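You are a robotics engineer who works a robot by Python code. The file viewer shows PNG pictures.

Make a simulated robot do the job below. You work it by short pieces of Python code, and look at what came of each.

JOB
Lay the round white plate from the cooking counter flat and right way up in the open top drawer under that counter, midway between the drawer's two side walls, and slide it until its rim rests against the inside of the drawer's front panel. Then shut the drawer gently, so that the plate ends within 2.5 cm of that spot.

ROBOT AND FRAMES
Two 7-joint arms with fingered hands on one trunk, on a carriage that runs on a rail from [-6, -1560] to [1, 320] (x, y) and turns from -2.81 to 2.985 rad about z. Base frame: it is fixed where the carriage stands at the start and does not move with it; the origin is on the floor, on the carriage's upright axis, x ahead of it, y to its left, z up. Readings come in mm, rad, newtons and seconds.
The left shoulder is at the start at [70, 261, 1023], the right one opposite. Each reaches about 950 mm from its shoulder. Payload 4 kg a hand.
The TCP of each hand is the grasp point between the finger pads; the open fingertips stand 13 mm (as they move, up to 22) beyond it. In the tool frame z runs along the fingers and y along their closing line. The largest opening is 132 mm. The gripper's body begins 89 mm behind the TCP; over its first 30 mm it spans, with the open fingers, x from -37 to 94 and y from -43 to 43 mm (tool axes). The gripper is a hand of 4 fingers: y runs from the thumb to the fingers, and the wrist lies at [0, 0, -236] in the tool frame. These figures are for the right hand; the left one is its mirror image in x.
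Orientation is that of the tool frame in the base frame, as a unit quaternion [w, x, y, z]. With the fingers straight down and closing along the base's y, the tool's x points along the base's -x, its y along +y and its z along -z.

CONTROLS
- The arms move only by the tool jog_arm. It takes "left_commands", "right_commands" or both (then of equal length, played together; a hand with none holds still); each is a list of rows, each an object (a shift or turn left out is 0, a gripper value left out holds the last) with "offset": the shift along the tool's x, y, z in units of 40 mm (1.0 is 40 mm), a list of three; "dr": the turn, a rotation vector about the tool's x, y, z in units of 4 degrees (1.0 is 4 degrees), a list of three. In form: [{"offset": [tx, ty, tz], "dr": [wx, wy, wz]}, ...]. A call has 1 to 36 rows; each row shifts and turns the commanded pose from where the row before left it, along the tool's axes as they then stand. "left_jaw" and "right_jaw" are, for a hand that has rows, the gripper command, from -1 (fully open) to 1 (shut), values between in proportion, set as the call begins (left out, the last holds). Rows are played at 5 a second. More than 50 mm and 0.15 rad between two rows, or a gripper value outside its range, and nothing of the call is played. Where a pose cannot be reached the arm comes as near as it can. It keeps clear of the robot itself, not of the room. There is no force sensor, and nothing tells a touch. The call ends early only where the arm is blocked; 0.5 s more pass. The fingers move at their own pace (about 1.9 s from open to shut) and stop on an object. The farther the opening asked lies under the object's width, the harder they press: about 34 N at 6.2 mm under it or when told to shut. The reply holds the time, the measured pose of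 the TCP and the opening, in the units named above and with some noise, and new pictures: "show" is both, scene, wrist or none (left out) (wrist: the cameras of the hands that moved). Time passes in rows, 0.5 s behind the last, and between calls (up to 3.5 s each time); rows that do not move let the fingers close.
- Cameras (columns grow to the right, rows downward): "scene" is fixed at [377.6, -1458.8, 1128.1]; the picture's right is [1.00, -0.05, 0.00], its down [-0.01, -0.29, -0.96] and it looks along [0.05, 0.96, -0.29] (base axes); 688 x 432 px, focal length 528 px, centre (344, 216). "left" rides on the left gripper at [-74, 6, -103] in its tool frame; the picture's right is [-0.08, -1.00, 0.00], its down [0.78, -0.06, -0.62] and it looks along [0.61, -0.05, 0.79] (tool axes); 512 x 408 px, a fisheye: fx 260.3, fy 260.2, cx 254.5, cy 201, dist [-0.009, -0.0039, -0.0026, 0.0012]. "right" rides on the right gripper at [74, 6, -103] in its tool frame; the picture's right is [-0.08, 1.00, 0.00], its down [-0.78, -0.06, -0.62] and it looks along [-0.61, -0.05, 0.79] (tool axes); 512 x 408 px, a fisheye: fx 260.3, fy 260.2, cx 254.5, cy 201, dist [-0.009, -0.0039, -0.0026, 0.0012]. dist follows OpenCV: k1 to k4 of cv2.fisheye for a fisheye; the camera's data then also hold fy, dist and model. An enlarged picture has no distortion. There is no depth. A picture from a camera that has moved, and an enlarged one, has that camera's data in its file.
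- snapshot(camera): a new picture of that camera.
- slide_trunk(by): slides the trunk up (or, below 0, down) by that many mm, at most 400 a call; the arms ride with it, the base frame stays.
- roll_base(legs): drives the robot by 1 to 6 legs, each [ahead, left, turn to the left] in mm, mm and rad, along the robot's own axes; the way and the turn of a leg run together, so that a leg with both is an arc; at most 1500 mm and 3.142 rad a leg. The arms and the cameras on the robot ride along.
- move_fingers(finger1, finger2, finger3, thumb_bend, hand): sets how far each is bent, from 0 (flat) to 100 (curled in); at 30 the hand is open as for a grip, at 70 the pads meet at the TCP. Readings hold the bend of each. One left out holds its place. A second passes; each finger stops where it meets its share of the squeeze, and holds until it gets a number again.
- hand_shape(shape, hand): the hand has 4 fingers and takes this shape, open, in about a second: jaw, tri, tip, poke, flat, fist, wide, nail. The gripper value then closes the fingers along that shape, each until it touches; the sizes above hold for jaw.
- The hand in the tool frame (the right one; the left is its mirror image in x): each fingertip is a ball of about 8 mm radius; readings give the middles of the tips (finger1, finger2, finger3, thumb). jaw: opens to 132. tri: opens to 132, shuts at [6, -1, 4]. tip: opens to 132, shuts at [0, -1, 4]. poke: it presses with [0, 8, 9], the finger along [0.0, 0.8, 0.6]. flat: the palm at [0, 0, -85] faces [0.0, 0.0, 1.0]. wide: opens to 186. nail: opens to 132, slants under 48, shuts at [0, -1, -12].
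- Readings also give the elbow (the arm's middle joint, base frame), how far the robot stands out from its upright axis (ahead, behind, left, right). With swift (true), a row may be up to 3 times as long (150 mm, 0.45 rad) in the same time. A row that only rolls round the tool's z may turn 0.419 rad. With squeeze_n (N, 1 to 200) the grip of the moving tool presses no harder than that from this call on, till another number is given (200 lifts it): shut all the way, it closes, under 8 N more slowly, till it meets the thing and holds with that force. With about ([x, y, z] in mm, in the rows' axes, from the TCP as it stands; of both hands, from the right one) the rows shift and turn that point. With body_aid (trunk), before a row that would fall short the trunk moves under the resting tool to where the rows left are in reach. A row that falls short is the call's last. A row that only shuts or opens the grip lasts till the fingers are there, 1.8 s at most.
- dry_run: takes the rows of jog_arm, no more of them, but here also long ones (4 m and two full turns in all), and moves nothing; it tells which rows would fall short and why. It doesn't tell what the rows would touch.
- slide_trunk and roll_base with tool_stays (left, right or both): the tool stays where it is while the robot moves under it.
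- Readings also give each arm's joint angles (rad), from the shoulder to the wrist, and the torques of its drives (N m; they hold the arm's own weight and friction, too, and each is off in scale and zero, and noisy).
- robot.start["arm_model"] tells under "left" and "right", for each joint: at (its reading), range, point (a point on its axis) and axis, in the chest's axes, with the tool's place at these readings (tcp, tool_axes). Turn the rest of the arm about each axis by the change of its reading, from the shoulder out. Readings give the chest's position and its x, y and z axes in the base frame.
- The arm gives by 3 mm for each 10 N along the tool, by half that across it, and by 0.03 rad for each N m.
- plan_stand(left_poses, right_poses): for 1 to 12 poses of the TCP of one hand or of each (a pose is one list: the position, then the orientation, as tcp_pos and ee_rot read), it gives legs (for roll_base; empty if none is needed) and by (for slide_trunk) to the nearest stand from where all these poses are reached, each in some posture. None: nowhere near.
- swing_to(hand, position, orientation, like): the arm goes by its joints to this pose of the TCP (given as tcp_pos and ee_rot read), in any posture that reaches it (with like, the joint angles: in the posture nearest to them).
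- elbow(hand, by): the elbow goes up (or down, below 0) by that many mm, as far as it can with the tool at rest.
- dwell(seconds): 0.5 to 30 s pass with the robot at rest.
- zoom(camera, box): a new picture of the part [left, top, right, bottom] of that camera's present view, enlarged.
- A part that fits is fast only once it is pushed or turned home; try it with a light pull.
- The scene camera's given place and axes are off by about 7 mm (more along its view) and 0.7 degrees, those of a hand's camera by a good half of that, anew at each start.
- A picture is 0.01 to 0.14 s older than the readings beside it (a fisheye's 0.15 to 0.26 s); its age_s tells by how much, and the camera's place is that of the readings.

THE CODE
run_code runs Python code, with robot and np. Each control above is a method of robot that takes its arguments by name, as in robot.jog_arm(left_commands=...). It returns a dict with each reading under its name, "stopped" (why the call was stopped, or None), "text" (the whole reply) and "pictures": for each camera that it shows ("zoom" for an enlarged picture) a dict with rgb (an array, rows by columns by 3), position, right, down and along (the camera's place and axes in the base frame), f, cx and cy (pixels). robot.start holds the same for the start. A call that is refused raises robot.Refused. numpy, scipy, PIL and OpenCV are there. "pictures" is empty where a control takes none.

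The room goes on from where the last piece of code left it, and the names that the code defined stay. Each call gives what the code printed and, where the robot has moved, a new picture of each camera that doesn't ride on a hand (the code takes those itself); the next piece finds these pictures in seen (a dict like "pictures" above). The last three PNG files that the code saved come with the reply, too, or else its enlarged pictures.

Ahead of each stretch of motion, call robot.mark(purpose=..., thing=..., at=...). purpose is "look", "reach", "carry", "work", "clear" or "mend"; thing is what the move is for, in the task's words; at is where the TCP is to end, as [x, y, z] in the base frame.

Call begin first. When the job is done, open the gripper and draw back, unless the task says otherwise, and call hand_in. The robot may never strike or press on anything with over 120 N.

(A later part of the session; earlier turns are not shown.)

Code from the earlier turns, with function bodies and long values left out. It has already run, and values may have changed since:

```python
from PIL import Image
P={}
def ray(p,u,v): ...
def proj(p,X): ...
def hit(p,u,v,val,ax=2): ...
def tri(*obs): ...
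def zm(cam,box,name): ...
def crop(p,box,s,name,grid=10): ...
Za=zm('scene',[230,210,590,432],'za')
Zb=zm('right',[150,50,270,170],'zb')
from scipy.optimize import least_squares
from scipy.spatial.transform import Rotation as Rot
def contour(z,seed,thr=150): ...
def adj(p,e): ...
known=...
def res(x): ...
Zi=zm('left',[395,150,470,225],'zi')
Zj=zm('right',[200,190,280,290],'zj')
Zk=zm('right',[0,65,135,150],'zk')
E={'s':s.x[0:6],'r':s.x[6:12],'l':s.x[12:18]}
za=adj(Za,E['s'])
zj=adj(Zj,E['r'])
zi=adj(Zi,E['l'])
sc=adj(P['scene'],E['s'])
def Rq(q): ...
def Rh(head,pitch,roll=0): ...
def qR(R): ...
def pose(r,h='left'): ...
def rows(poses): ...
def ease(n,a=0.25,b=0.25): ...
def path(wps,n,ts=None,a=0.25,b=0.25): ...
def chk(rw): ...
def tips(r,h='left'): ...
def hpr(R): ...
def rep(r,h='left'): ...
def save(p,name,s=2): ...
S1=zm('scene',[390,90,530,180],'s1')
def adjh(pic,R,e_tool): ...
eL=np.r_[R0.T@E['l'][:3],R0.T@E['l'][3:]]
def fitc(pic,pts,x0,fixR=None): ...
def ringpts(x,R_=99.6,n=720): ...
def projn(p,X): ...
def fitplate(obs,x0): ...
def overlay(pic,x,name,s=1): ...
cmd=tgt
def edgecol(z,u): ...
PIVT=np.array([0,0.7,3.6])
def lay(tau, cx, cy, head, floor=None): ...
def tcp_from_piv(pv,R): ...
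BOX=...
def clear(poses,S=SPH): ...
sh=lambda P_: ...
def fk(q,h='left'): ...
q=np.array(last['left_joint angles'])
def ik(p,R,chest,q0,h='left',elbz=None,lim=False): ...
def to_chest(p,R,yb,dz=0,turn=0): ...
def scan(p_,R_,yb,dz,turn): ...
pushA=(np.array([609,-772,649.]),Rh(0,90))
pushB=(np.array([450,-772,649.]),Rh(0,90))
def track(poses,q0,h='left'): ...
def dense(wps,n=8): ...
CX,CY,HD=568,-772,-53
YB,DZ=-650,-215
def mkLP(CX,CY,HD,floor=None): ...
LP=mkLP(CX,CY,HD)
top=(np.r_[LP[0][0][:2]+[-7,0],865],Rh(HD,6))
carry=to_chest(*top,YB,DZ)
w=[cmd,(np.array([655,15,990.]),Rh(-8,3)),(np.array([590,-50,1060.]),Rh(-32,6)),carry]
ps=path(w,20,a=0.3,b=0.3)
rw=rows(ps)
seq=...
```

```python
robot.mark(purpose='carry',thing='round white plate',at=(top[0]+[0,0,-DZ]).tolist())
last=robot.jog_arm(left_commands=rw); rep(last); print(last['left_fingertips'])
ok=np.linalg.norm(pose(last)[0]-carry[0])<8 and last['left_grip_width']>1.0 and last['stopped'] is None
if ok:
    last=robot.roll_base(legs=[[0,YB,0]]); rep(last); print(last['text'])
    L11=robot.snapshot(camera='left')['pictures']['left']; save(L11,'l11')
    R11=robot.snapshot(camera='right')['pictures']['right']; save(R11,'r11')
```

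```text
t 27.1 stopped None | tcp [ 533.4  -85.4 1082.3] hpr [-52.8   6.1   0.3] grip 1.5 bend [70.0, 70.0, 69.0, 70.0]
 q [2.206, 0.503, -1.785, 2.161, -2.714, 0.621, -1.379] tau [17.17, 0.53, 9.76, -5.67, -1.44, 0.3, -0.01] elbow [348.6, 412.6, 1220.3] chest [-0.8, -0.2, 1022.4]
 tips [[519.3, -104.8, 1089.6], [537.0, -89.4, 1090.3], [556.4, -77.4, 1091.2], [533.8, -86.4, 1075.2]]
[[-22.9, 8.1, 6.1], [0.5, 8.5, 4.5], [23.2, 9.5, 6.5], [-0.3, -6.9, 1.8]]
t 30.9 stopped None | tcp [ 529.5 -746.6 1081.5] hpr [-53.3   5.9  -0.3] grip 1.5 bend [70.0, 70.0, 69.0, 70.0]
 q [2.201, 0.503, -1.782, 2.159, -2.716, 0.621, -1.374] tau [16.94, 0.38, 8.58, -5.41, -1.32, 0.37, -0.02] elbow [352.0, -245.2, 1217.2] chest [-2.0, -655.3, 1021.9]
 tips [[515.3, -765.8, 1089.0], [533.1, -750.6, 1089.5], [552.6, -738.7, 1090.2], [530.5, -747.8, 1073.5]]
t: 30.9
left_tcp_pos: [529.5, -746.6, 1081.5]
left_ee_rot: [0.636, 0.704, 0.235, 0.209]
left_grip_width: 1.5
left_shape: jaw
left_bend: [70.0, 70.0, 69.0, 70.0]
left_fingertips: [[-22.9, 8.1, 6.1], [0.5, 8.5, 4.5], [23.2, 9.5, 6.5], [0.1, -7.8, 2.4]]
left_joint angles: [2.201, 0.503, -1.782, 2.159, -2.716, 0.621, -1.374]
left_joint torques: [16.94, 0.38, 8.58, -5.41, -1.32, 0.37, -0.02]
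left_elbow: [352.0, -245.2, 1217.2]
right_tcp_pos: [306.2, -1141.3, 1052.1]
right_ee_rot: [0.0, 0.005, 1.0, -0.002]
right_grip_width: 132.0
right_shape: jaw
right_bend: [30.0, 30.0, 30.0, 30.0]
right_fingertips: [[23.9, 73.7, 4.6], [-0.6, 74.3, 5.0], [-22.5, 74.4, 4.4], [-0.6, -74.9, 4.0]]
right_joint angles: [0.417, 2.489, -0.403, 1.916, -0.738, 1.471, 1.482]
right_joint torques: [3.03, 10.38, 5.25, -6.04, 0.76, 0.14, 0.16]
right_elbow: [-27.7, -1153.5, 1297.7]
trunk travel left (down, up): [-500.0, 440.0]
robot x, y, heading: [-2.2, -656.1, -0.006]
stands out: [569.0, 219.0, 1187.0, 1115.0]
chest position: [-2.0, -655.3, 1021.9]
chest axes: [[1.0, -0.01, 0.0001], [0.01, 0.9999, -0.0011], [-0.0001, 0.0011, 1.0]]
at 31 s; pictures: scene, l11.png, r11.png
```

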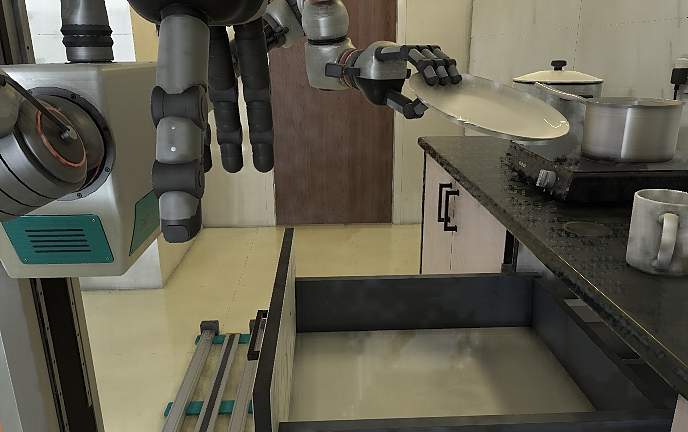

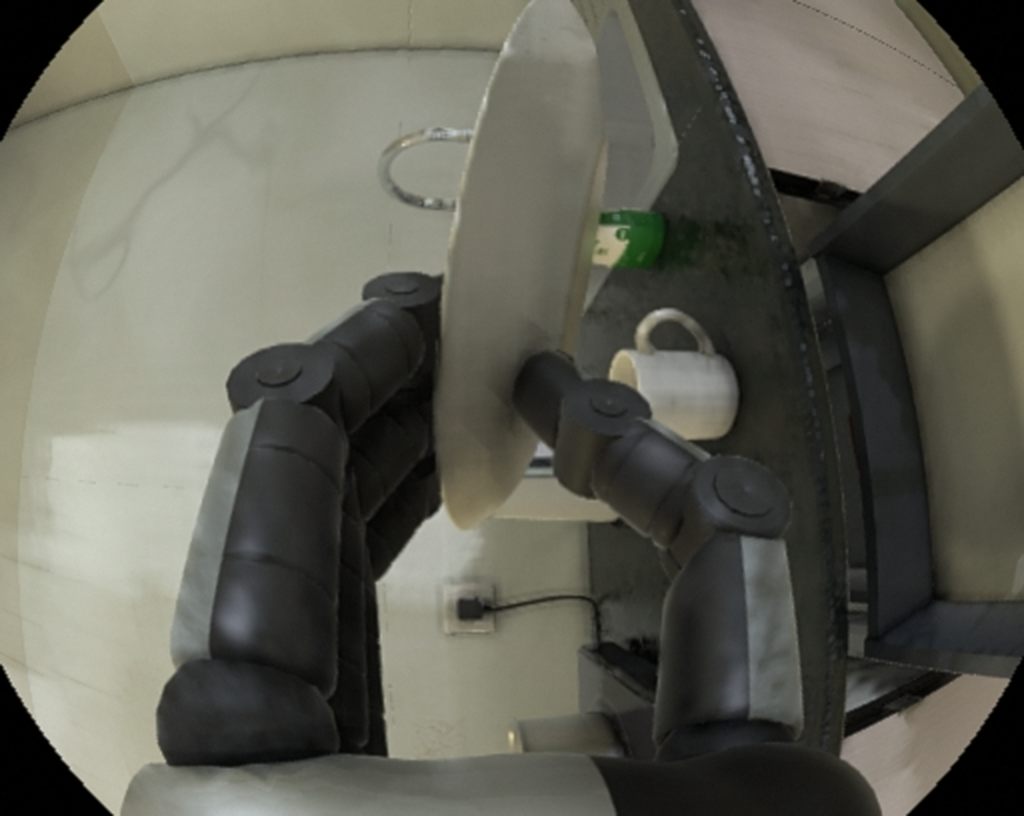

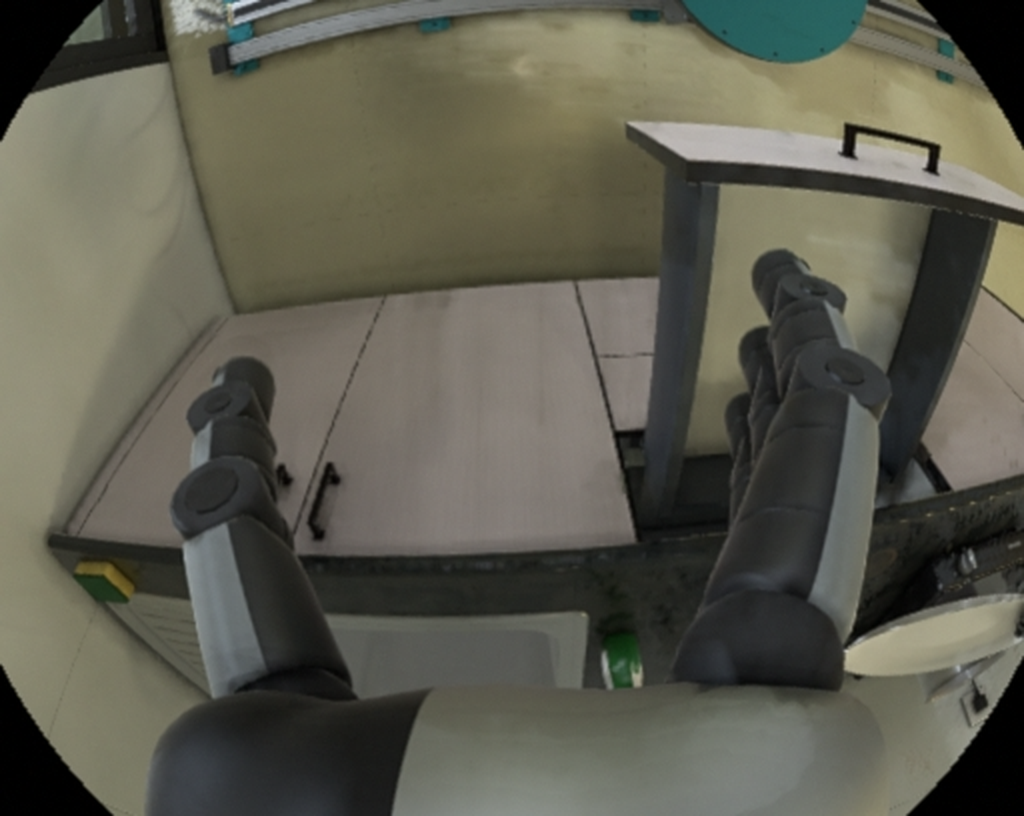

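```python
Zq=zm('left',[385,70,512,160],'zq')
Zr=zm('left',[410,270,512,350],'zr')
Zs=zm('scene',[370,20,590,160],'zs')
print([proj(adj(Zs,E['s']),t).round(1) for t in tips(last)])
print([proj(sc,t).round(1) for t in tips(last,'right')])
```

```text
zq (512, 512, 3) {'position': array([ 410.7, -710.7, 1098.2]), 'right': array([-0.125,  0.035, -0.992]), 'down': array([0.26 , 0.966, 0.001]), 'along': array([ 0.958, -0.257, -0.13 ]), 'f': 259.9, 'cx': -45.5, 'cy': 557.1, 'age_s': 0.243}
zr (512, 512, 3) {'position': array([ 410.7, -710.7, 1098.2]), 'right': array([-0.125,  0.035, -0.992]), 'down': array([0.26 , 0.966, 0.001]), 'along': array([ 0.958, -0.257, -0.13 ]), 'f': 279.5, 'cx': -87.6, 'cy': -87.6, 'age_s': 0.243}
zs (432, 688, 3) {'position': array([  377.6, -1458.8,  1128.1]), 'right': array([ 0.999, -0.051,  0.   ]), 'down': array([-0.015, -0.288, -0.958]), 'along': array([ 0.049,  0.956, -0.288]), 'f': 1629.1, 'cx': -75.7, 'cy': 604.8, 'age_s': 0.021}
[array([190.9, 185.5]), array([225.2, 182.1]), array([263.7, 178.6]), array([216.1, 220.2])]
[array([201.2, 162.4]), array([234.4, 162.3]), array([263.7, 161. ]), array([183.7, 221.4])]
at 31 s; pictures: zq.png, zr.png, zs.png
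```

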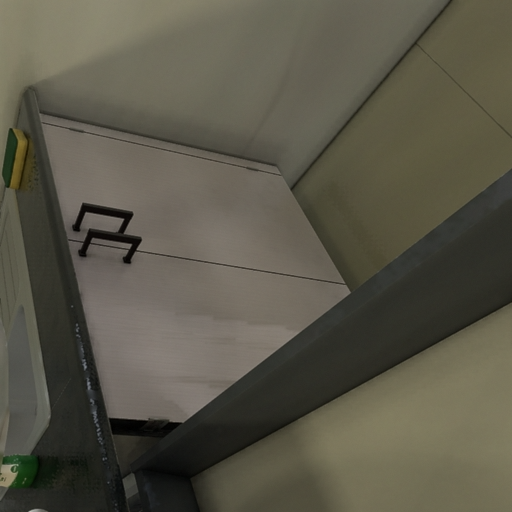

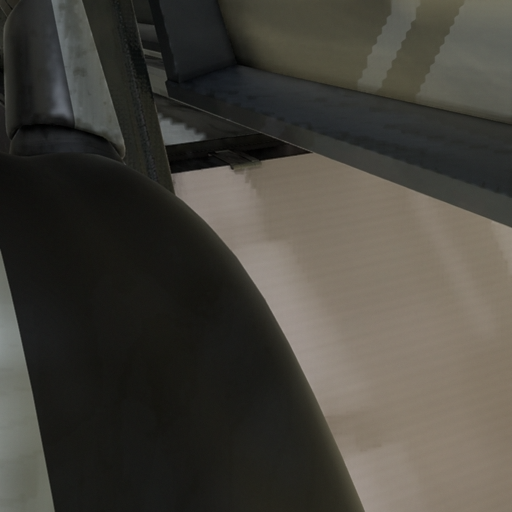

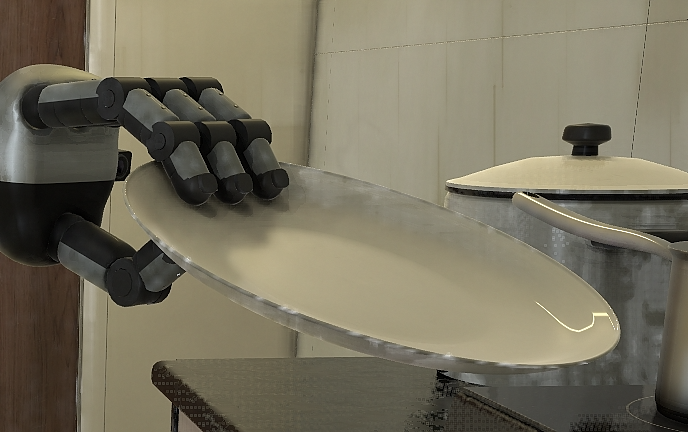

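```python
Zt=zm('right',[305,50,385,130],'zt')
Zu=zm('right',[425,70,512,157],'zu')
Zv=zm('right',[295,195,375,275],'zv')
```

```text
zt (512, 512, 3) {'position': array([  231.4, -1134.9,  1155. ]), 'right': array([ 0.084,  0.996, -0.003]), 'down': array([ 0.785, -0.065,  0.616]), 'along': array([ 0.614, -0.054, -0.788]), 'f': 1128.5, 'cx': -217.4, 'cy': 832.0, 'age_s': 0.201}
zu (512, 512, 3) {'position': array([  231.4, -1134.9,  1155. ]), 'right': array([ 0.084,  0.996, -0.003]), 'down': array([ 0.785, -0.065,  0.616]), 'along': array([ 0.614, -0.054, -0.788]), 'f': 263.6, 'cx': -53.5, 'cy': 565.1, 'age_s': 0.201}
zv (512, 512, 3) {'position': array([  231.4, -1134.9,  1155. ]), 'right': array([ 0.084,  0.996, -0.003]), 'down': array([ 0.785, -0.065,  0.616]), 'along': array([ 0.614, -0.054, -0.788]), 'f': 1423.8, 'cx': -223.4, 'cy': 47.7, 'age_s': 0.201}
at 31 s; pictures: zt.png, zu.png, zv.png
```

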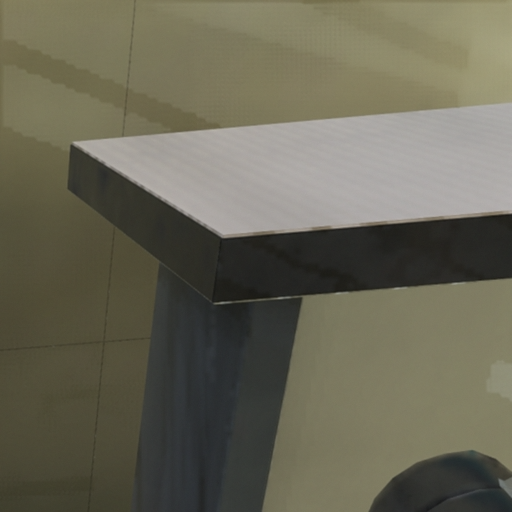

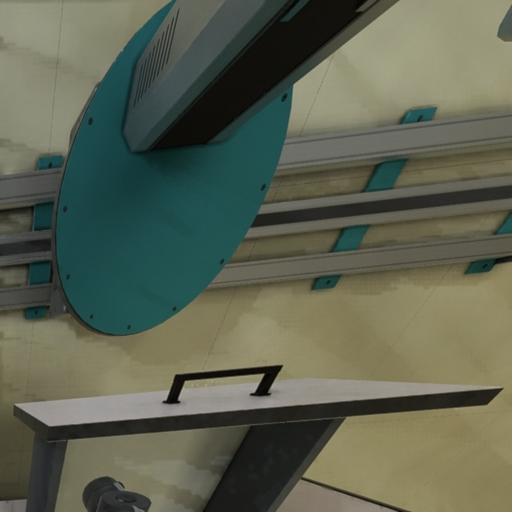

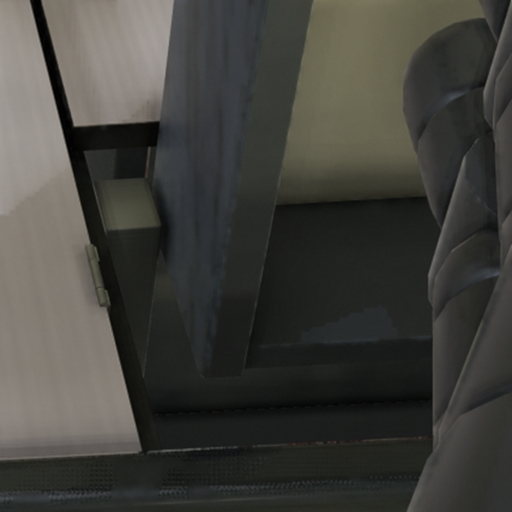

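```python
RR0=Rq(robot.start['right_ee_rot']); RL0=Rq(robot.start['left_ee_rot']); RR1=pose(last,'right')[1]; RL1=pose(last)[1]
eR=np.r_[RR0.T@E['r'][:3],RR0.T@E['r'][3:]]
names=['xo','xi','py0','py1','zt','ya','yb','zw','zf','xb','tw','g']
m0=[303,319.5,-524,-1019,811,-583,-962,730,627,762,16,0.003]
def D(m,x,y,z):
    g=m[11]; c=np.array([320,-772]); d=np.array([x,y])-c
    return np.r_[c+[d[0]*np.cos(g)+d[1]*np.sin(g),-d[0]*np.sin(g)+d[1]*np.cos(g)],z]
def model_obs(m):
    xo,xi,py0,py1,zt,ya,yb,zw,zf,xb,tw,g=m
    Pn=[('s',Za,(105.5,42.5),(xo,py0,zt)),('s',Za,(122,42.5),(xi,py0,zt)),('s',Za,(44,356),(xo,py1,zt)),('s',Za,(76,357),(xi,py1,zt)),
    ('r0',Zb,(320,182),(xo,py0,zt)),('r0',Zb,(327,230),(xi,py0,zt)),('r0',Zk,(145,466),(xo,py1,zt)),('r0',Zk,(157,478),(xi,py1,zt)),
    ('l0',Zi,(195,352),(xo,py0,zt)),('l0',Zi,(211,331),(xi,py0,zt)),('l0',Zi,(217,254),(xi,ya,zw)),
    ('r1',Zu,(502,388),(xo,py0,zt)),('r1',Zu,(488,404),(xi,py0,zt)),('r1',Zt,(220,236),(xo,py1,zt)),('r1',Zt,(213,303),(xi,py1,zt)),
    ('s',Za,(127,242),(xi,ya,zf)),('s',Za,(578,230),(xb,ya,zf)),('s',Za,(125,143),(xi,ya,zw)),('s',Za,(94,413),(xi,yb,zw)),
    ('l1',Zr,(238,65),(xb,ya,zf)),('l1',Zq,(190,478),(xb,yb,zf))]
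    Ln=[('s',Za,[(581,137)],(xi,ya,zw),(xb,ya,zw)),('s',Za,[(687,394)],(xi,yb,zw),(xb,yb,zw)),('s',Za,[(125,137),(580,126)],(xi,ya+tw,zw),(xb,ya+tw,zw)),
    ('l1',Zr,[(511,123)],(xi,ya,zf),(xb,ya,zf)),('l1',Zr,[(168,96),(511,228)],(xi,ya+tw,zw),(xb,ya+tw,zw)),
    ('l1',Zq,[(511,303)],(xi,yb,zf),(xb,yb,zf)),('l1',Zq,[(511,171),(180,425)],(xi,yb-tw,zw),(xb,yb-tw,zw)),
    ('r1',Zu,[(250,426),(205,510)],(xi,ya,zf),(xb,ya,zf)),('r1',Zu,[(344,418),(278,510)],(xi,ya+tw,zw),(xb,ya+tw,zw)),
    ('r1',Zt,[(302,297),(262,510)],(xi,yb,zw),(xb,yb,zw)),('r1',Zv,[(311,2),(244,368)],(xi,yb,zw),(xb,yb,zw)),('r1',Zv,[(277,205),(425,196)],(xb,ya,zf),(xb,yb,zf)),
    ('r0',Zb,[(223,240),(278,510)],(xi,ya,zw),(xb,ya,zw)),('r0',Zj,[(121,2),(192,360)],(xi,ya,zw),(xb,ya,zw)),('r0',Zj,[(2,230),(160,223)],(xb,ya,zf),(xb,yb,zf)),
    ('l0',Zi,[(268,191),(511,207)],(xi,ya,zf),(xi,yb,zf))]
    return Pn,Ln
known2=known+[(S1,(381,238),(786.0,1.2,885.6)),(S1,(147,360),(655.3,24.9,811.3))]
def res2(x,verbose=False):
    es,er,el_=x[0:6],x[6:12],x[12:18]; V=x[18:42].reshape(4,6); m=x[42:]
    w=lambda R,e,v:np.r_[R@e[:3],R@e[3:]]+v
    EE={'s':es,'r0':w(RR0,er,V[0]),'r1':w(RR1,er,V[1]),'l0':w(RL0,el_,V[2]),'l1':w(RL1,el_,V[3])}
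    r=[es[:3]/5,es[3:]/0.009,er[:3]/3,er[3:]/0.006,el_[:3]/3,el_[3:]/0.006,(V[:,:3]/1).ravel(),(V[:,3:]/0.003).ravel()]
    for z,uv,X in known2: r.append((proj(adj(z,es),X)-uv)/4)
    Pn,Ln=model_obs(m)
    for k,z,uv,X in Pn:
        d=(proj(adj(z,EE[k]),D(m,*X))-uv)/1.5; r.append(d)
        if verbose and np.abs(d).max()>1.5: print('pt',k,uv,d)
    for k,z,uvs,A_,B_ in Ln:
        zz=adj(z,EE[k]); n=np.cross(D(m,*A_)-zz['position'],D(m,*B_)-zz['position']); n/=np.linalg.norm(n)
        d=np.array([ray(zz,*uv)[1]@n*z['f']/1.5 for uv in uvs]); r.append(d)
        if verbose and np.abs(d).max()>1.5: print('ln',k,uvs,d)
    return np.concatenate([np.ravel(a) for a in r])
x0=np.r_[E['s'],eR,eL,np.zeros(24),m0]
s2=least_squares(res2,x0,x_scale=np.r_[([3]*3+[.006]*3)*7,[3]*11,.003],loss='soft_l1')
res2(s2.x,True); print(dict(zip(names,s2.x[42:].round(3))),s2.cost); print(s2.x[:18].reshape(3,6))
M=s2.x[42:]; print('mid',(M[5]+M[6])/2,(M[2]+M[3])/2)
zs=adj(Zs,s2.x[:6]); l11=adjh(L11,RL1,s2.x[12:18])
xp=fitplate([(zs,[(124,190),(135,225),(170,257),(230,295),(300,323),(400,351),(500,365),(570,364),(608,350),(620,328),(600,295),(560,262),(500,230),(420,199),(340,174),(290,163),(140,164)],1),(l11,np.array([(530,8),(500,60),(472,140),(450,240),(438,340),(435,420),(440,480),(452,520)])/2,1.5)],[577,-808,1063,0.3,0.2])
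overlay(zs,xp,'o1'); print(xp[:3]-pose(last)[0],np.degrees(np.linalg.norm(xp[3:])),np.degrees(np.arctan2(-xp[3],xp[4])))
```

```text
pt s (76, 357) [ 0.46 -1.51]
pt s (125, 143) [-1.176  3.4  ]
pt l1 (238, 65) [-0.187  3.801]
pt l1 (190, 478) [-0.18  -2.418]
ln l1 [(511, 123)] [2.937]
ln l1 [(511, 303)] [-1.967]
{'xo': np.float64(302.878), 'xi': np.float64(319.436), 'py0': np.float64(-523.594), 'py1': np.float64(-1017.376), 'zt': np.float64(810.583), 'ya': np.float64(-584.209), 'yb': np.float64(-956.939), 'zw': np.float64(726.481), 'zf': np.float64(626.219), 'xb': np.float64(765.796), 'tw': np.float64(26.684), 'g': np.float64(0.006)} 25.55779234499981
[[-6.452 -1.187 -0.422 -0.012  0.006  0.005]
 [ 0.833  0.514 -1.986 -0.005  0.004 -0.003]
 [-1.478  8.067 -1.75   0.     0.001 -0.001]]
mid -770.5743494906717 -770.4848988485794
plate [ 572.3 -821.4 1068.7] tilt about x,y (deg) [16.3 11.5] rms 4.67
[ 42.789 -74.773 -12.759] 19.90310300148771 -54.824069710772534
at 31 s; pictures: o1.png
```

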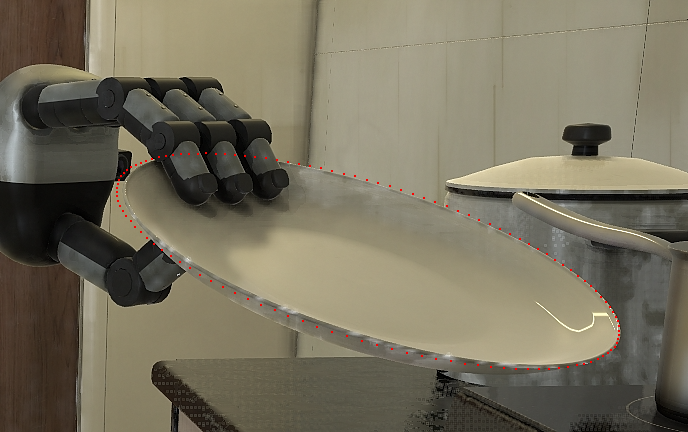

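```python
zq=adjh(Zq,RL1,eL); zr=adjh(Zr,RL1,eL); zu=adjh(Zu,RR1,eR); zt=adjh(Zt,RR1,eR); zv=adjh(Zv,RR1,eR); zb=adj(Zb,E['r'])
def yy(p,uvs,z): return [tuple(hit(p,u,v,z)[:2].round(1).tolist()) for u,v in uvs]
for z in [620,628,636]:
    print('floor',z,'scene',yy(za,[(127,242),(578,230)],z),'L1',yy(zr,[(238,65),(511,123)],z),'R1',yy(zu,[(250,426),(205,510)],z))
    print('    near L1',yy(zq,[(190,478),(511,303)],z),'R0',yy(adj(P['right'],E['r']),[(71,123),(98,195)],z))
    print('    back R0',yy(zj,[(2,230),(160,223)],z),'R1',yy(zv,[(277,205),(425,196)],z),'front L0',yy(zi,[(268,191),(511,207)],z))
for z in [726,730,734]:
    print('top',z,'far outer: scene',yy(za,[(125,137),(580,126)],z),'L1',yy(zr,[(168,96),(511,228)],z),'R1',yy(zu,[(344,418),(278,510)],z))
    print('    far inner R0',yy(zb,[(223,240),(278,510)],z),yy(zj,[(121,2),(192,360)],z),'L0',yy(zi,[(217,254),(399,1)],z))
    print('    near inner',yy(za,[(94,413),(687,394)],z),'R1',yy(zt,[(302,297),(262,510)],z),yy(zv,[(311,2),(244,368)],z),'outer L1',yy(zq,[(511,171),(180,425)],z))
Zw=zm('scene',[280,262,380,345],'zw')
Zx=zm('scene',[480,262,580,345],'zx')
for z,n in [(Zw,'zw'),(Zx,'zx'),(Zr,'zr')]:
    Image.fromarray((255*(z['rgb']/255.)**0.55).astype(np.uint8)).save(n+'.png')
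```

```text
floor 620 scene [(319.1, -572.2), (769.6, -576.3)] L1 [(769.3, -594.2), (601.5, -594.4)] R1 [(366.9, -586.4), (536.1, -580.2)]
    near L1 [(769.6, -951.8), (506.0, -949.1)] R0 [(368.6, -954.8), (599.6, -961.4)]
    back R0 [(775.5, -712.6), (776.5, -616.4)] R1 [(772.0, -912.4), (771.4, -836.2)] front L0 [(311.4, -701.5), (311.4, -890.4)]
floor 628 scene [(320.0, -586.2), (763.3, -590.2)] L1 [(763.4, -596.1), (598.4, -596.4)] R1 [(364.9, -594.6), (531.5, -588.4)]
    near L1 [(763.7, -947.8), (504.4, -945.1)] R0 [(366.6, -947.7), (594.2, -954.2)]
    back R0 [(767.5, -709.1), (768.4, -614.4)] R1 [(763.9, -915.7), (763.3, -840.6)] front L0 [(315.4, -693.1), (315.5, -879.6)]
floor 636 scene [(320.8, -600.3), (757.0, -604.2)] L1 [(757.4, -598.1), (595.2, -598.3)] R1 [(362.8, -602.7), (527.0, -596.7)]
    near L1 [(757.7, -943.8), (502.9, -941.1)] R0 [(364.7, -940.6), (588.8, -947.0)]
    back R0 [(759.4, -705.6), (760.4, -612.3)] R1 [(755.8, -919.0), (755.2, -845.1)] front L0 [(319.5, -684.7), (319.6, -868.9)]
top 726 far outer: scene [(320.4, -557.4), (767.3, -560.4)] L1 [(778.5, -562.9), (575.7, -560.3)] R1 [(338.9, -565.2), (485.3, -559.2)]
    far inner R0 [(341.5, -584.8), (488.4, -586.0)] [(538.2, -585.2), (773.8, -587.8)] L0 [(318.6, -586.4), (482.5, -589.0)]
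    near inner [(318.7, -956.8), (675.1, -960.1)] R1 [(338.5, -958.3), (417.1, -958.0)] [(558.1, -958.4), (770.8, -956.9)] outer L1 [(463.4, -977.0), (682.7, -980.1)]
top 730 far outer: scene [(320.9, -566.4), (763.4, -569.4)] L1 [(774.6, -564.5), (573.9, -561.9)] R1 [(337.9, -570.5), (482.9, -564.5)]
    far inner R0 [(340.5, -583.8), (486.1, -585.0)] [(535.4, -584.2), (768.8, -586.7)] L0 [(321.0, -582.2), (483.7, -584.9)]
    near inner [(319.2, -961.8), (672.1, -965.1)] R1 [(337.5, -960.0), (415.3, -959.6)] [(555.0, -960.0), (765.7, -958.5)] outer L1 [(462.8, -974.2), (679.8, -977.2)]
top 734 far outer: scene [(321.4, -575.5), (759.4, -578.4)] L1 [(770.6, -566.1), (572.1, -563.5)] R1 [(336.8, -575.8), (480.5, -569.8)]
    far inner R0 [(339.6, -582.8), (483.7, -584.0)] [(532.6, -583.2), (763.8, -585.7)] L0 [(323.4, -578.1), (484.8, -580.7)]
    near inner [(319.8, -966.9), (669.0, -970.1)] R1 [(336.4, -961.6), (413.6, -961.3)] [(551.9, -961.6), (760.7, -960.2)] outer L1 [(462.3, -971.3), (676.8, -974.3)]
zw (432, 688, 3) {'position': array([  377.6, -1458.8,  1128.1]), 'right': array([ 0.999, -0.051,  0.   ]), 'down': array([-0.015, -0.288, -0.958]), 'along': array([ 0.049,  0.956, -0.288]), 'f': 2747.9, 'cx': 416.9, 'cy': -239.4, 'age_s': 0.021}
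zx (432, 688, 3) {'position': array([  377.6, -1458.8,  1128.1]), 'right': array([ 0.999, -0.051,  0.   ]), 'down': array([-0.015, -0.288, -0.958]), 'along': array([ 0.049,  0.956, -0.288]), 'f': 2747.9, 'cx': -624.1, 'cy': -239.4, 'age_s': 0.021}
at 31 s; pictures: zw.png, zx.png, zr.png
```

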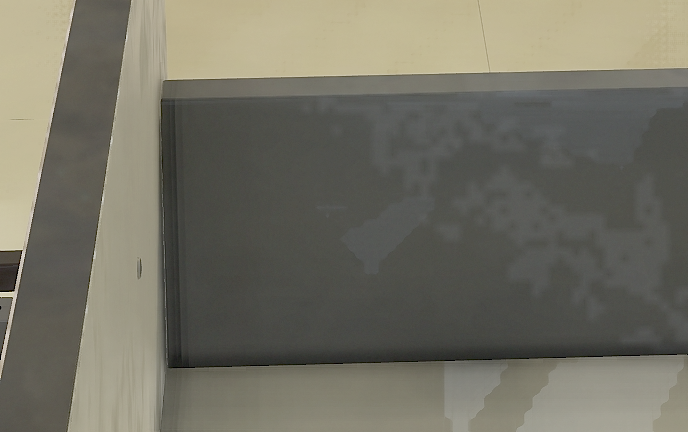

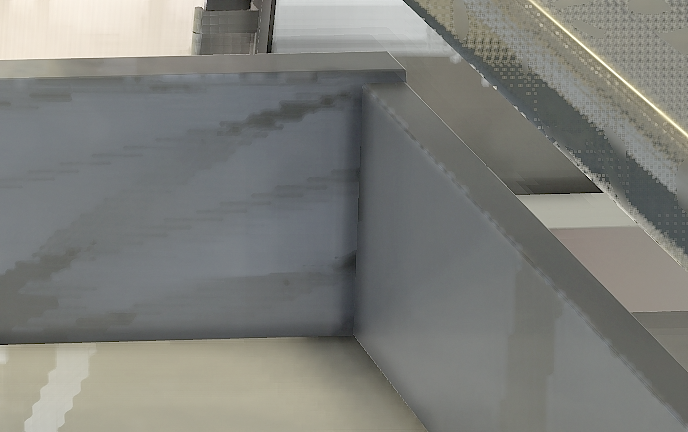

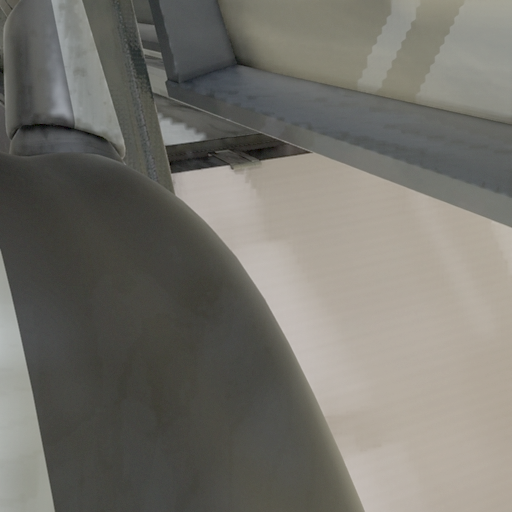

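```python
FLOOR=634.; BOX['floor']=([320,-982,600],[776,-566,FLOOR])
zs=adj(Zs,E['s']); l11=adjh(L11,RL1,eL)
xp=fitplate([(zs,[(124,190),(135,225),(170,257),(230,295),(300,323),(400,351),(500,365),(570,364),(608,350),(620,328),(600,295),(560,262),(500,230),(420,199),(340,174),(290,163),(140,164)],1),(l11,np.array([(530,8),(500,60),(472,140),(450,240),(438,340),(435,420),(440,480),(452,520)])/2,1.5)],[577,-808,1063,0.3,0.2])
overlay(zs,xp,'o1'); print(xp[:3]-pose(last)[0],np.degrees(np.linalg.norm(xp[3:])),np.degrees(np.arctan2(-xp[3],xp[4])), 'max x',ringpts(xp)[:,0].max())
if ringpts(xp)[:,0].max()<682:
    robot.mark(purpose='carry',thing='round white plate',at=(pose(last)[0]+[0,0,DZ]).tolist())
    last=robot.slide_trunk(by=DZ); rep(last); rep(last,'right')
    L12=robot.snapshot(camera='left')['pictures']['left']; save(L12,'l12')
    S12=zm('scene',[350,150,600,310],'s12')
```

```text
plate [ 576.6 -812.  1065.6] tilt about x,y (deg) [16.4 11.1] rms 1.5
[ 47.137 -65.393 -15.88 ] 19.835246286038537 -56.00269341270208 max x 674.4272520440322
t 34.0 stopped None | tcp [ 530.6 -748.4  865.2] hpr [-53.4   5.9  -0.1] grip 1.5 bend [70.0, 70.0, 70.0, 70.0]
 q [2.21, 0.499, -1.792, 2.162, -2.73, 0.621, -1.356] tau [16.7, 0.4, 9.54, -5.23, -1.42, 0.47, 0.04] elbow [350.4, -246.0, 1007.1] chest [-1.9, -657.1, 808.6]
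 tips [[516.4, -767.6, 872.7], [534.0, -753.3, 870.5], [552.6, -740.1, 872.4], [531.6, -749.6, 857.2]]
t 34.0 stopped None | tcp [  307.  -1142.3   837.5] hpr [ -90.3   89.9 -179.7] grip 132.0 bend [30.0, 30.0, 30.0, 30.0]
 q [0.417, 2.489, -0.405, 1.918, -0.74, 1.468, 1.484] tau [3.1, 10.17, 5.72, -5.76, 0.8, 0.19, 0.24] elbow [-31.1, -1152.7, 1082.3] chest [-1.9, -657.1, 808.6]
 tips [[283.8, -1068.4, 832.8], [308.3, -1068.0, 832.4], [330.2, -1068.1, 833.0], [306.9, -1217.2, 833.6]]
s12 (432, 688, 3) {'position': array([  377.6, -1458.8,  1128.1]), 'right': array([ 0.999, -0.051,  0.   ]), 'down': array([-0.015, -0.288, -0.958]), 'along': array([ 0.049,  0.956, -0.288]), 'f': 1425.5, 'cx': -9.7, 'cy': 178.2, 'age_s': 0.038}
at 34 s; pictures: scene, o1.png, l12.png, s12.png
```

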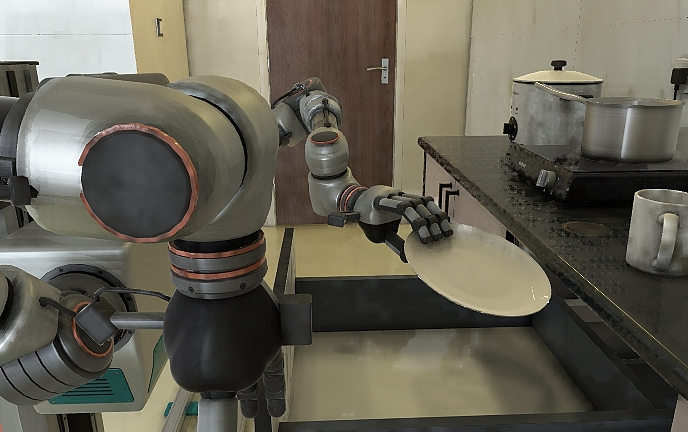

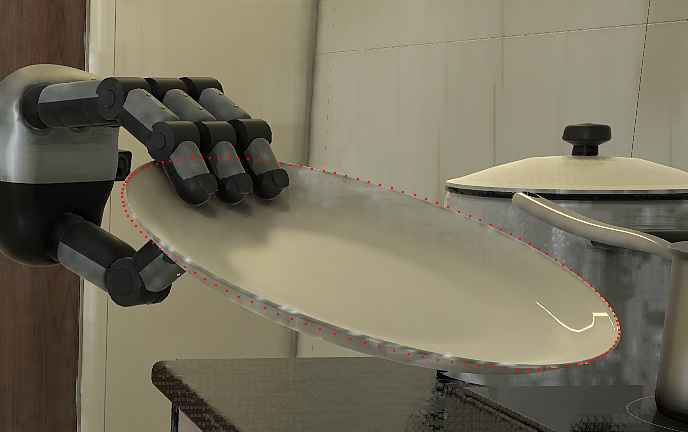

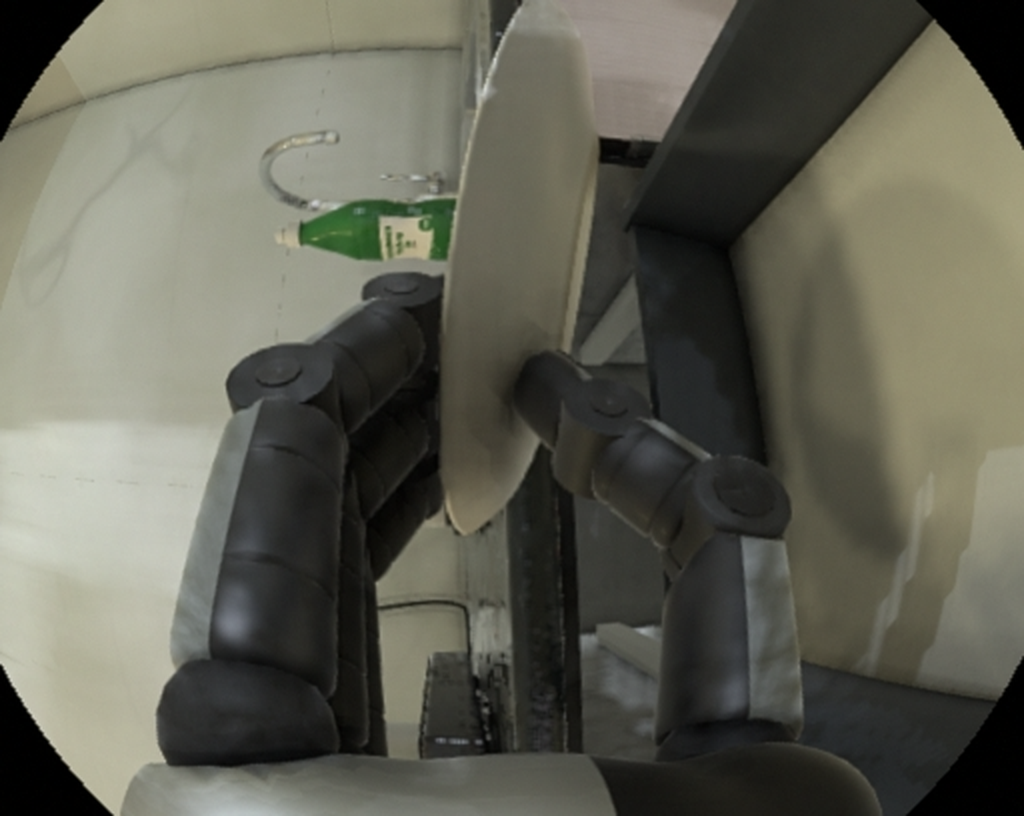

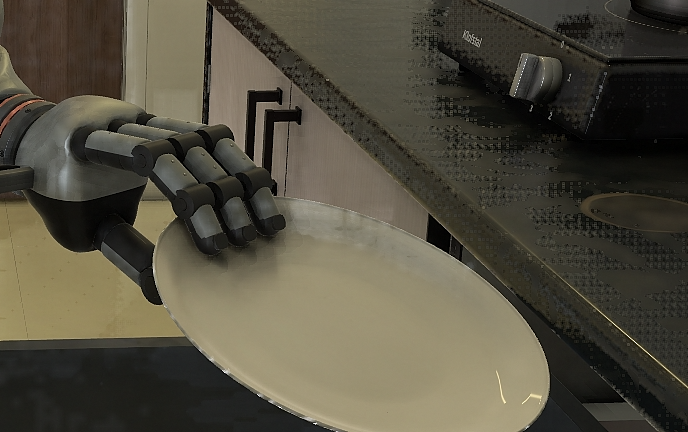

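```python
s12=adj(S12,E['s']); l12=adjh(L12,pose(last)[1],eL)
xp=fitplate([(s12,[(153,262),(160,297),(185,335),(230,376),(290,411),(330,428),(548,395),(545,358),(520,316),(470,268),(410,233),(340,207),(290,198),(163,232)],1),(l12,np.array([(520,8),(497,55),(472,130),(452,230),(443,330),(440,420),(444,485),(455,525)])/2,1.5)],[577,-812,850,0.29,0.2])
overlay(s12,xp,'o1'); overlay(l12,xp,'o2',2)
p,R=pose(last); Mp=Rot.from_rotvec([xp[3],xp[4],0]).as_matrix()
piv=p+R@PIVT; d=Mp.T@(piv-xp[:3]); print('pivot in plate',d,np.hypot(*d[:2]),'tilt',np.degrees(np.linalg.norm(xp[3:])),np.degrees(np.arctan2(-xp[3],xp[4])),np.degrees(np.arctan2(-d[1],-d[0])))
```

```text
plate [ 578.4 -810.6  850.5] tilt about x,y (deg) [14.4 11. ] rms 0.68
pivot in plate [-46.165  59.986  -9.006] 75.69375022707354 tilt 18.14422821947615 -52.5659569689012 -52.417985037854976
at 34 s; pictures: o1.png, o2.png
```

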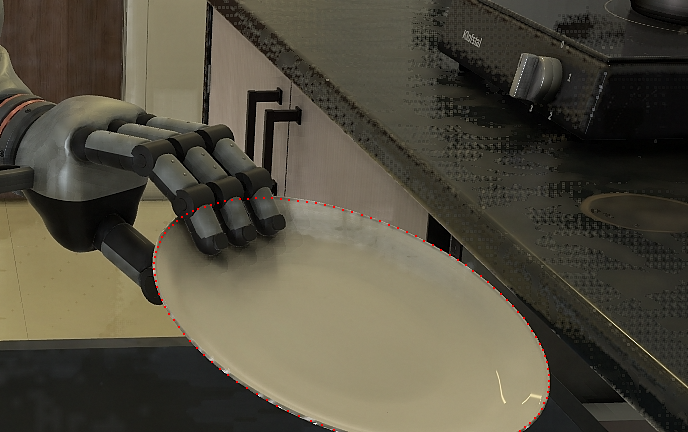

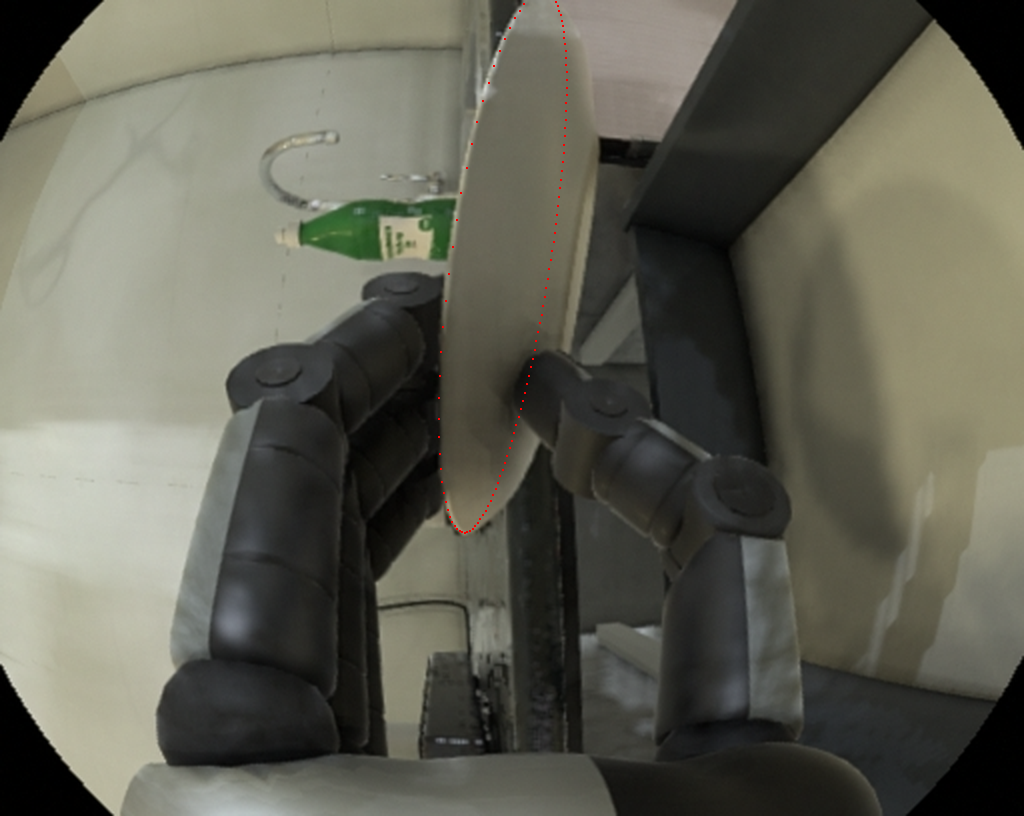

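```python
PIV=np.array([-75.7,-10.5])
CX,CY,HD=566,-775,-53
LP=[(tcp_from_piv(lay(tau,CX,CY,HD),Rh(HD,pt)),Rh(HD,pt)) for tau,pt in [(32,20),(27,26),(21,33),(14,40),(6.5,47)]]
for a_ in LP: print(a_[0].round(1),clear([a_]))
cmd=pose(last)
w1=[cmd,(LP[0][0]+[-2,-3,60],Rh(HD,15)),(LP[0][0]+[0,0,8],LP[0][1])]
ps1=path(w1,12,a=0.3,b=0.45); ps2=path([w1[-1]]+LP,20,a=0.1,b=0.3)
print(clear(ps1+ps2))
print(robot.dry_run(left_commands=rows(ps1+ps2[1:]))['text'])
def armclear(poses,r):
    ch=np.array(r['chest position']); CA=np.array(r['chest axes']).T
    pp=[(CA.T@(p_-ch)+[0,0,1022],CA.T@R_) for p_,R_ in poses]
    best={}
    for qq,e,el in track(pp,r['left_joint angles']):
        pts=fk(qq)[2]@CA.T+ch
        for u in np.linspace(0,1,8):
            X=pts[4]*(1-u)+pts[5]*u
            for k,(lo,hi) in BOX.items():
                d=np.linalg.norm(np.maximum(0,np.maximum(np.array(lo)-X,X-np.array(hi))))-48
                best[k]=min(best.get(k,999),round(float(d),1))
    return best,qq.round(2),pts[3].round(0)
print(armclear(ps1+ps2,last))
```

```text
[ 533.8 -732.3  720.3] {'farwall': (17.4, (0, 0, -205)), 'nearwall': (217.7, (0, -8, 3)), 'front': (31.3, (0, 0, -236)), 'counter': (185.0, (0, -8, 3)), 'floor': (46.4, (0, -45, -42)), 'back': (214.1, (0, -8, 3))}
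[ 529.7 -726.8  708.5] {'farwall': (19.0, (0, 0, -112)), 'nearwall': (223.9, (0, -8, 3)), 'front': (33.0, (0, 0, -236)), 'counter': (187.2, (0, 0, -112)), 'floor': (40.5, (0, -45, -42)), 'back': (218.8, (0, -8, 3))}
[ 525.6 -721.4  693.7] {'farwall': (17.9, (0, 0, -112)), 'nearwall': (230.1, (0, -8, 3)), 'front': (38.1, (0, 0, -236)), 'counter': (188.1, (0, 0, -112)), 'floor': (32.9, (0, -45, -42)), 'back': (223.5, (0, -8, 3))}
[ 522.1 -716.7  676.1] {'farwall': (17.5, (0, 0, -112)), 'nearwall': (232.7, (-78, 6, -103)), 'front': (45.6, (0, 0, -236)), 'counter': (188.8, (0, 0, -112)), 'floor': (21.7, (0, -24, -14)), 'back': (227.6, (0, -8, 3))}
[ 519.8 -713.6  659.3] {'farwall': (20.4, (0, 0, -112)), 'nearwall': (228.1, (-78, 6, -103)), 'front': (55.8, (0, 0, -236)), 'counter': (187.9, (0, 0, -112)), 'floor': (7.7, (0, -8, 3)), 'back': (230.5, (0, -8, 3))}
{'farwall': (17.3, (0, 0, -112)), 'nearwall': (216.7, (0, -8, 3)), 'front': (29.3, (0, 0, -236)), 'counter': (152.2, (0, -8, 3)), 'floor': (7.7, (0, -8, 3)), 'back': (214.1, (0, -8, 3))}
every row is in reach
left fingertips at the last pose, as now bent (base frame): [[507.0, -735.0, 661.0], [524.0, -720.0, 661.0], [543.0, -707.0, 662.0], [517.0, -710.0, 653.0]]
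({'farwall': 23.3, 'nearwall': 340.5, 'front': 29.1, 'counter': 223.3, 'floor': 119.8, 'back': 302.3}, array([ 2.54, -0.03, -2.46,  1.97, -2.19,  0.06, -1.41]), array([ 301., -430., 1101.]))
at 34 s; pictures: scene
```

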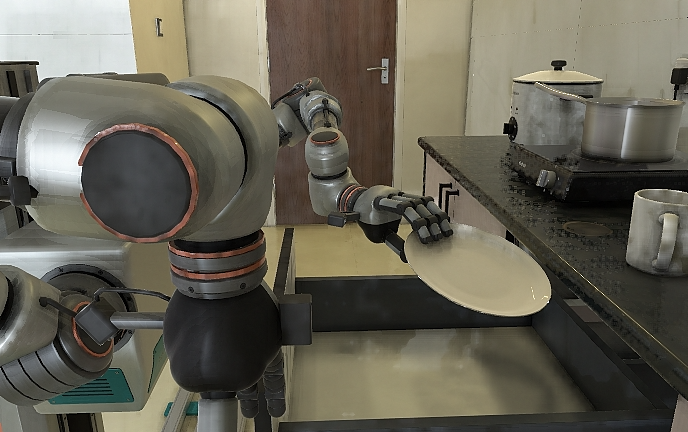

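```python
pushA=(np.array([605,-772,656.]),Rh(0,90)); pushB=(np.array([450,-772,656.]),Rh(0,90))
after=dense([LP[-1],(LP[-1][0]+[-18,24,0],Rh(HD,65)),(np.array([540,-750,700.]),Rh(-25,80)),pushA,pushB])
ch=np.array(last['chest position']); CA=np.array(last['chest axes']).T
for ez in [930,890,850]:
    q1,e,el=ik(CA.T@(cmd[0]-ch)+[0,0,1022],CA.T@cmd[1],np.array([0,0,1022.]),np.array(last['left_joint angles']),elbz=ez-ch[2]+1022)
    rr=dict(last); rr['left_joint angles']=q1
    print(ez,q1.round(2),armclear(ps1+ps2,rr)); print('   ',armclear(ps1+ps2+after[:24],rr)); print('   ',armclear(ps1+ps2+after,rr))
```

```text
930 [ 1.94  0.56 -1.53  2.13 -2.54  0.67 -1.75] ({'farwall': 23.3, 'nearwall': 340.5, 'front': 29.1, 'counter': 218.8, 'floor': 119.8, 'back': 302.3}, array([ 2.09,  0.39, -2.02,  1.93, -1.75,  0.58, -2.32]), array([ 388., -286.,  972.]))
    ({'farwall': 23.3, 'nearwall': 199.8, 'front': 29.1, 'counter': 50.1, 'floor': 119.8, 'back': 174.4}, array([ 1.93, -0.2 , -2.12,  0.77, -0.88,  1.43, -2.31]), array([ 413., -501.,  918.]))
    ({'farwall': 23.3, 'nearwall': 199.8, 'front': 29.1, 'counter': 50.1, 'floor': 119.8, 'back': 174.4}, array([ 2.12, -0.08, -2.04,  1.43, -0.92,  1.22, -1.88]), array([ 393., -458.,  988.]))
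890 [ 1.8   0.57 -1.39  2.12 -2.47  0.72 -1.93] ({'farwall': 23.3, 'nearwall': 340.5, 'front': 29.1, 'counter': 201.0, 'floor': 119.8, 'back': 301.7}, array([ 1.88,  0.46, -1.78,  1.93, -1.82,  0.79, -2.4 ]), array([ 405., -262.,  908.]))
    ({'farwall': 23.3, 'nearwall': 199.8, 'front': 29.1, 'counter': 50.2, 'floor': 119.8, 'back': 174.4}, array([ 1.84, -0.18, -1.91,  0.75, -1.11,  1.52, -2.27]), array([ 421., -495.,  896.]))
    ({'farwall': 23.3, 'nearwall': 199.8, 'front': 29.1, 'counter': 50.2, 'floor': 119.8, 'back': 174.4}, array([ 1.97, -0.04, -1.84,  1.41, -1.12,  1.37, -1.79]), array([ 416., -445.,  944.]))
850 [ 1.67  0.56 -1.25  2.11 -2.42  0.77 -2.08] ({'farwall': 23.3, 'nearwall': 340.5, 'front': 29.1, 'counter': 190.7, 'floor': 119.8, 'back': 298.9}, array([ 1.71,  0.49, -1.59,  1.94, -1.88,  0.94, -2.46]), array([ 413., -254.,  856.]))
    ({'farwall': 23.3, 'nearwall': 199.8, 'front': 29.1, 'counter': 50.2, 'floor': 119.8, 'back': 174.4}, array([ 1.77, -0.17, -1.72,  0.73, -1.31,  1.6 , -2.25]), array([ 426., -493.,  875.]))
    ({'farwall': 23.3, 'nearwall': 199.8, 'front': 29.1, 'counter': 50.2, 'floor': 119.8, 'back': 174.4}, array([ 1.83, -0.02, -1.67,  1.39, -1.29,  1.52, -1.73]), array([ 430., -440.,  902.]))
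at 34 s; pictures: none, as the robot has not moved
```

```python
robot.mark(purpose='carry',thing='round white plate',at=LP[-1][0].tolist())
last=robot.elbow(hand='left',by=-110); rep(last)
cmd=pose(last)
w1=[cmd,(LP[0][0]+[-2,-3,60],Rh(HD,15)),(LP[0][0]+[0,0,8],LP[0][1])]
ps=path(w1,11,a=0.3,b=0.5)+path([w1[-1],LP[0],LP[1]],6,a=0,b=0.4)[1:]
rw=rows(ps); print(chk(rw),[round(np.linalg.norm(r_['offset'])*40,1) for r_ in rw])
if last['stopped'] is None and np.linalg.norm(cmd[0]-[530.6,-748.4,865.2])<6:
    last=robot.jog_arm(left_commands=rw); rep(last); cmd=ps[-1]; print(cmd[0]); print(last['left_fingertips'])
    L13=robot.snapshot(camera='left')['pictures']['left']; save(L13,'l13')
    S13=zm('scene',[340,270,600,432],'s13')
```

```text
t 35.3 stopped None | tcp [ 530.6 -748.3  865.3] hpr [-53.3   6.    0. ] grip 1.5 bend [70.0, 70.0, 70.0, 70.0]
 q [1.831, 0.565, -1.417, 2.115, -2.477, 0.707, -1.901] tau [17.8, 0.57, 10.2, -2.94, -1.02, -0.62, 0.09] elbow [387.8, -224.5, 897.2] chest [-2.2, -657.1, 808.4]
 tips [[516.4, -767.5, 872.7], [534.0, -753.2, 870.6], [552.6, -740.0, 872.6], [531.6, -749.5, 857.3]]
(np.float64(20.8324062887933), np.float64(0.03784076673442509)) [np.float64(3.2), np.float64(9.5), np.float64(15.8), np.float64(20.8), np.float64(20.8), np.float64(20.8), np.float64(17.0), np.float64(13.3), np.float64(9.5), np.float64(5.7), np.float64(1.9), np.float64(8.1), np.float64(4.7), np.float64(4.1), np.float64(3.4), np.float64(1.9), np.float64(0.7)]
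t 39.1 stopped None | tcp [ 529.8 -727.5  707.1] hpr [-53.3  25.8  -0.3] grip 1.9 bend [71.0, 71.0, 71.0, 69.0]
 q [1.785, 0.555, -1.651, 2.089, -2.313, 0.698, -2.061] tau [18.7, 1.43, 9.69, -1.98, -0.29, -0.68, -0.04] elbow [396.4, -230.9, 874.8] chest [-2.0, -657.0, 808.4]
 tips [[515.2, -747.0, 712.7], [533.1, -731.9, 710.3], [552.2, -720.0, 711.4], [529.1, -726.6, 697.0]]
[ 529.673 -726.792  708.52 ]
[[-23.4, 7.9, 3.8], [0.0, 5.3, 3.6], [22.4, 7.2, 4.8], [0.0, -9.6, 3.4]]
s13 (432, 688, 3) {'position': array([  377.6, -1458.8,  1128.1]), 'right': array([ 0.999, -0.051,  0.   ]), 'down': array([-0.015, -0.288, -0.958]), 'along': array([ 0.049,  0.956, -0.288]), 'f': 1397.1, 'cx': 10.6, 'cy': -139.6, 'age_s': 0.022}
at 39 s; pictures: scene, l13.png, s13.png
```

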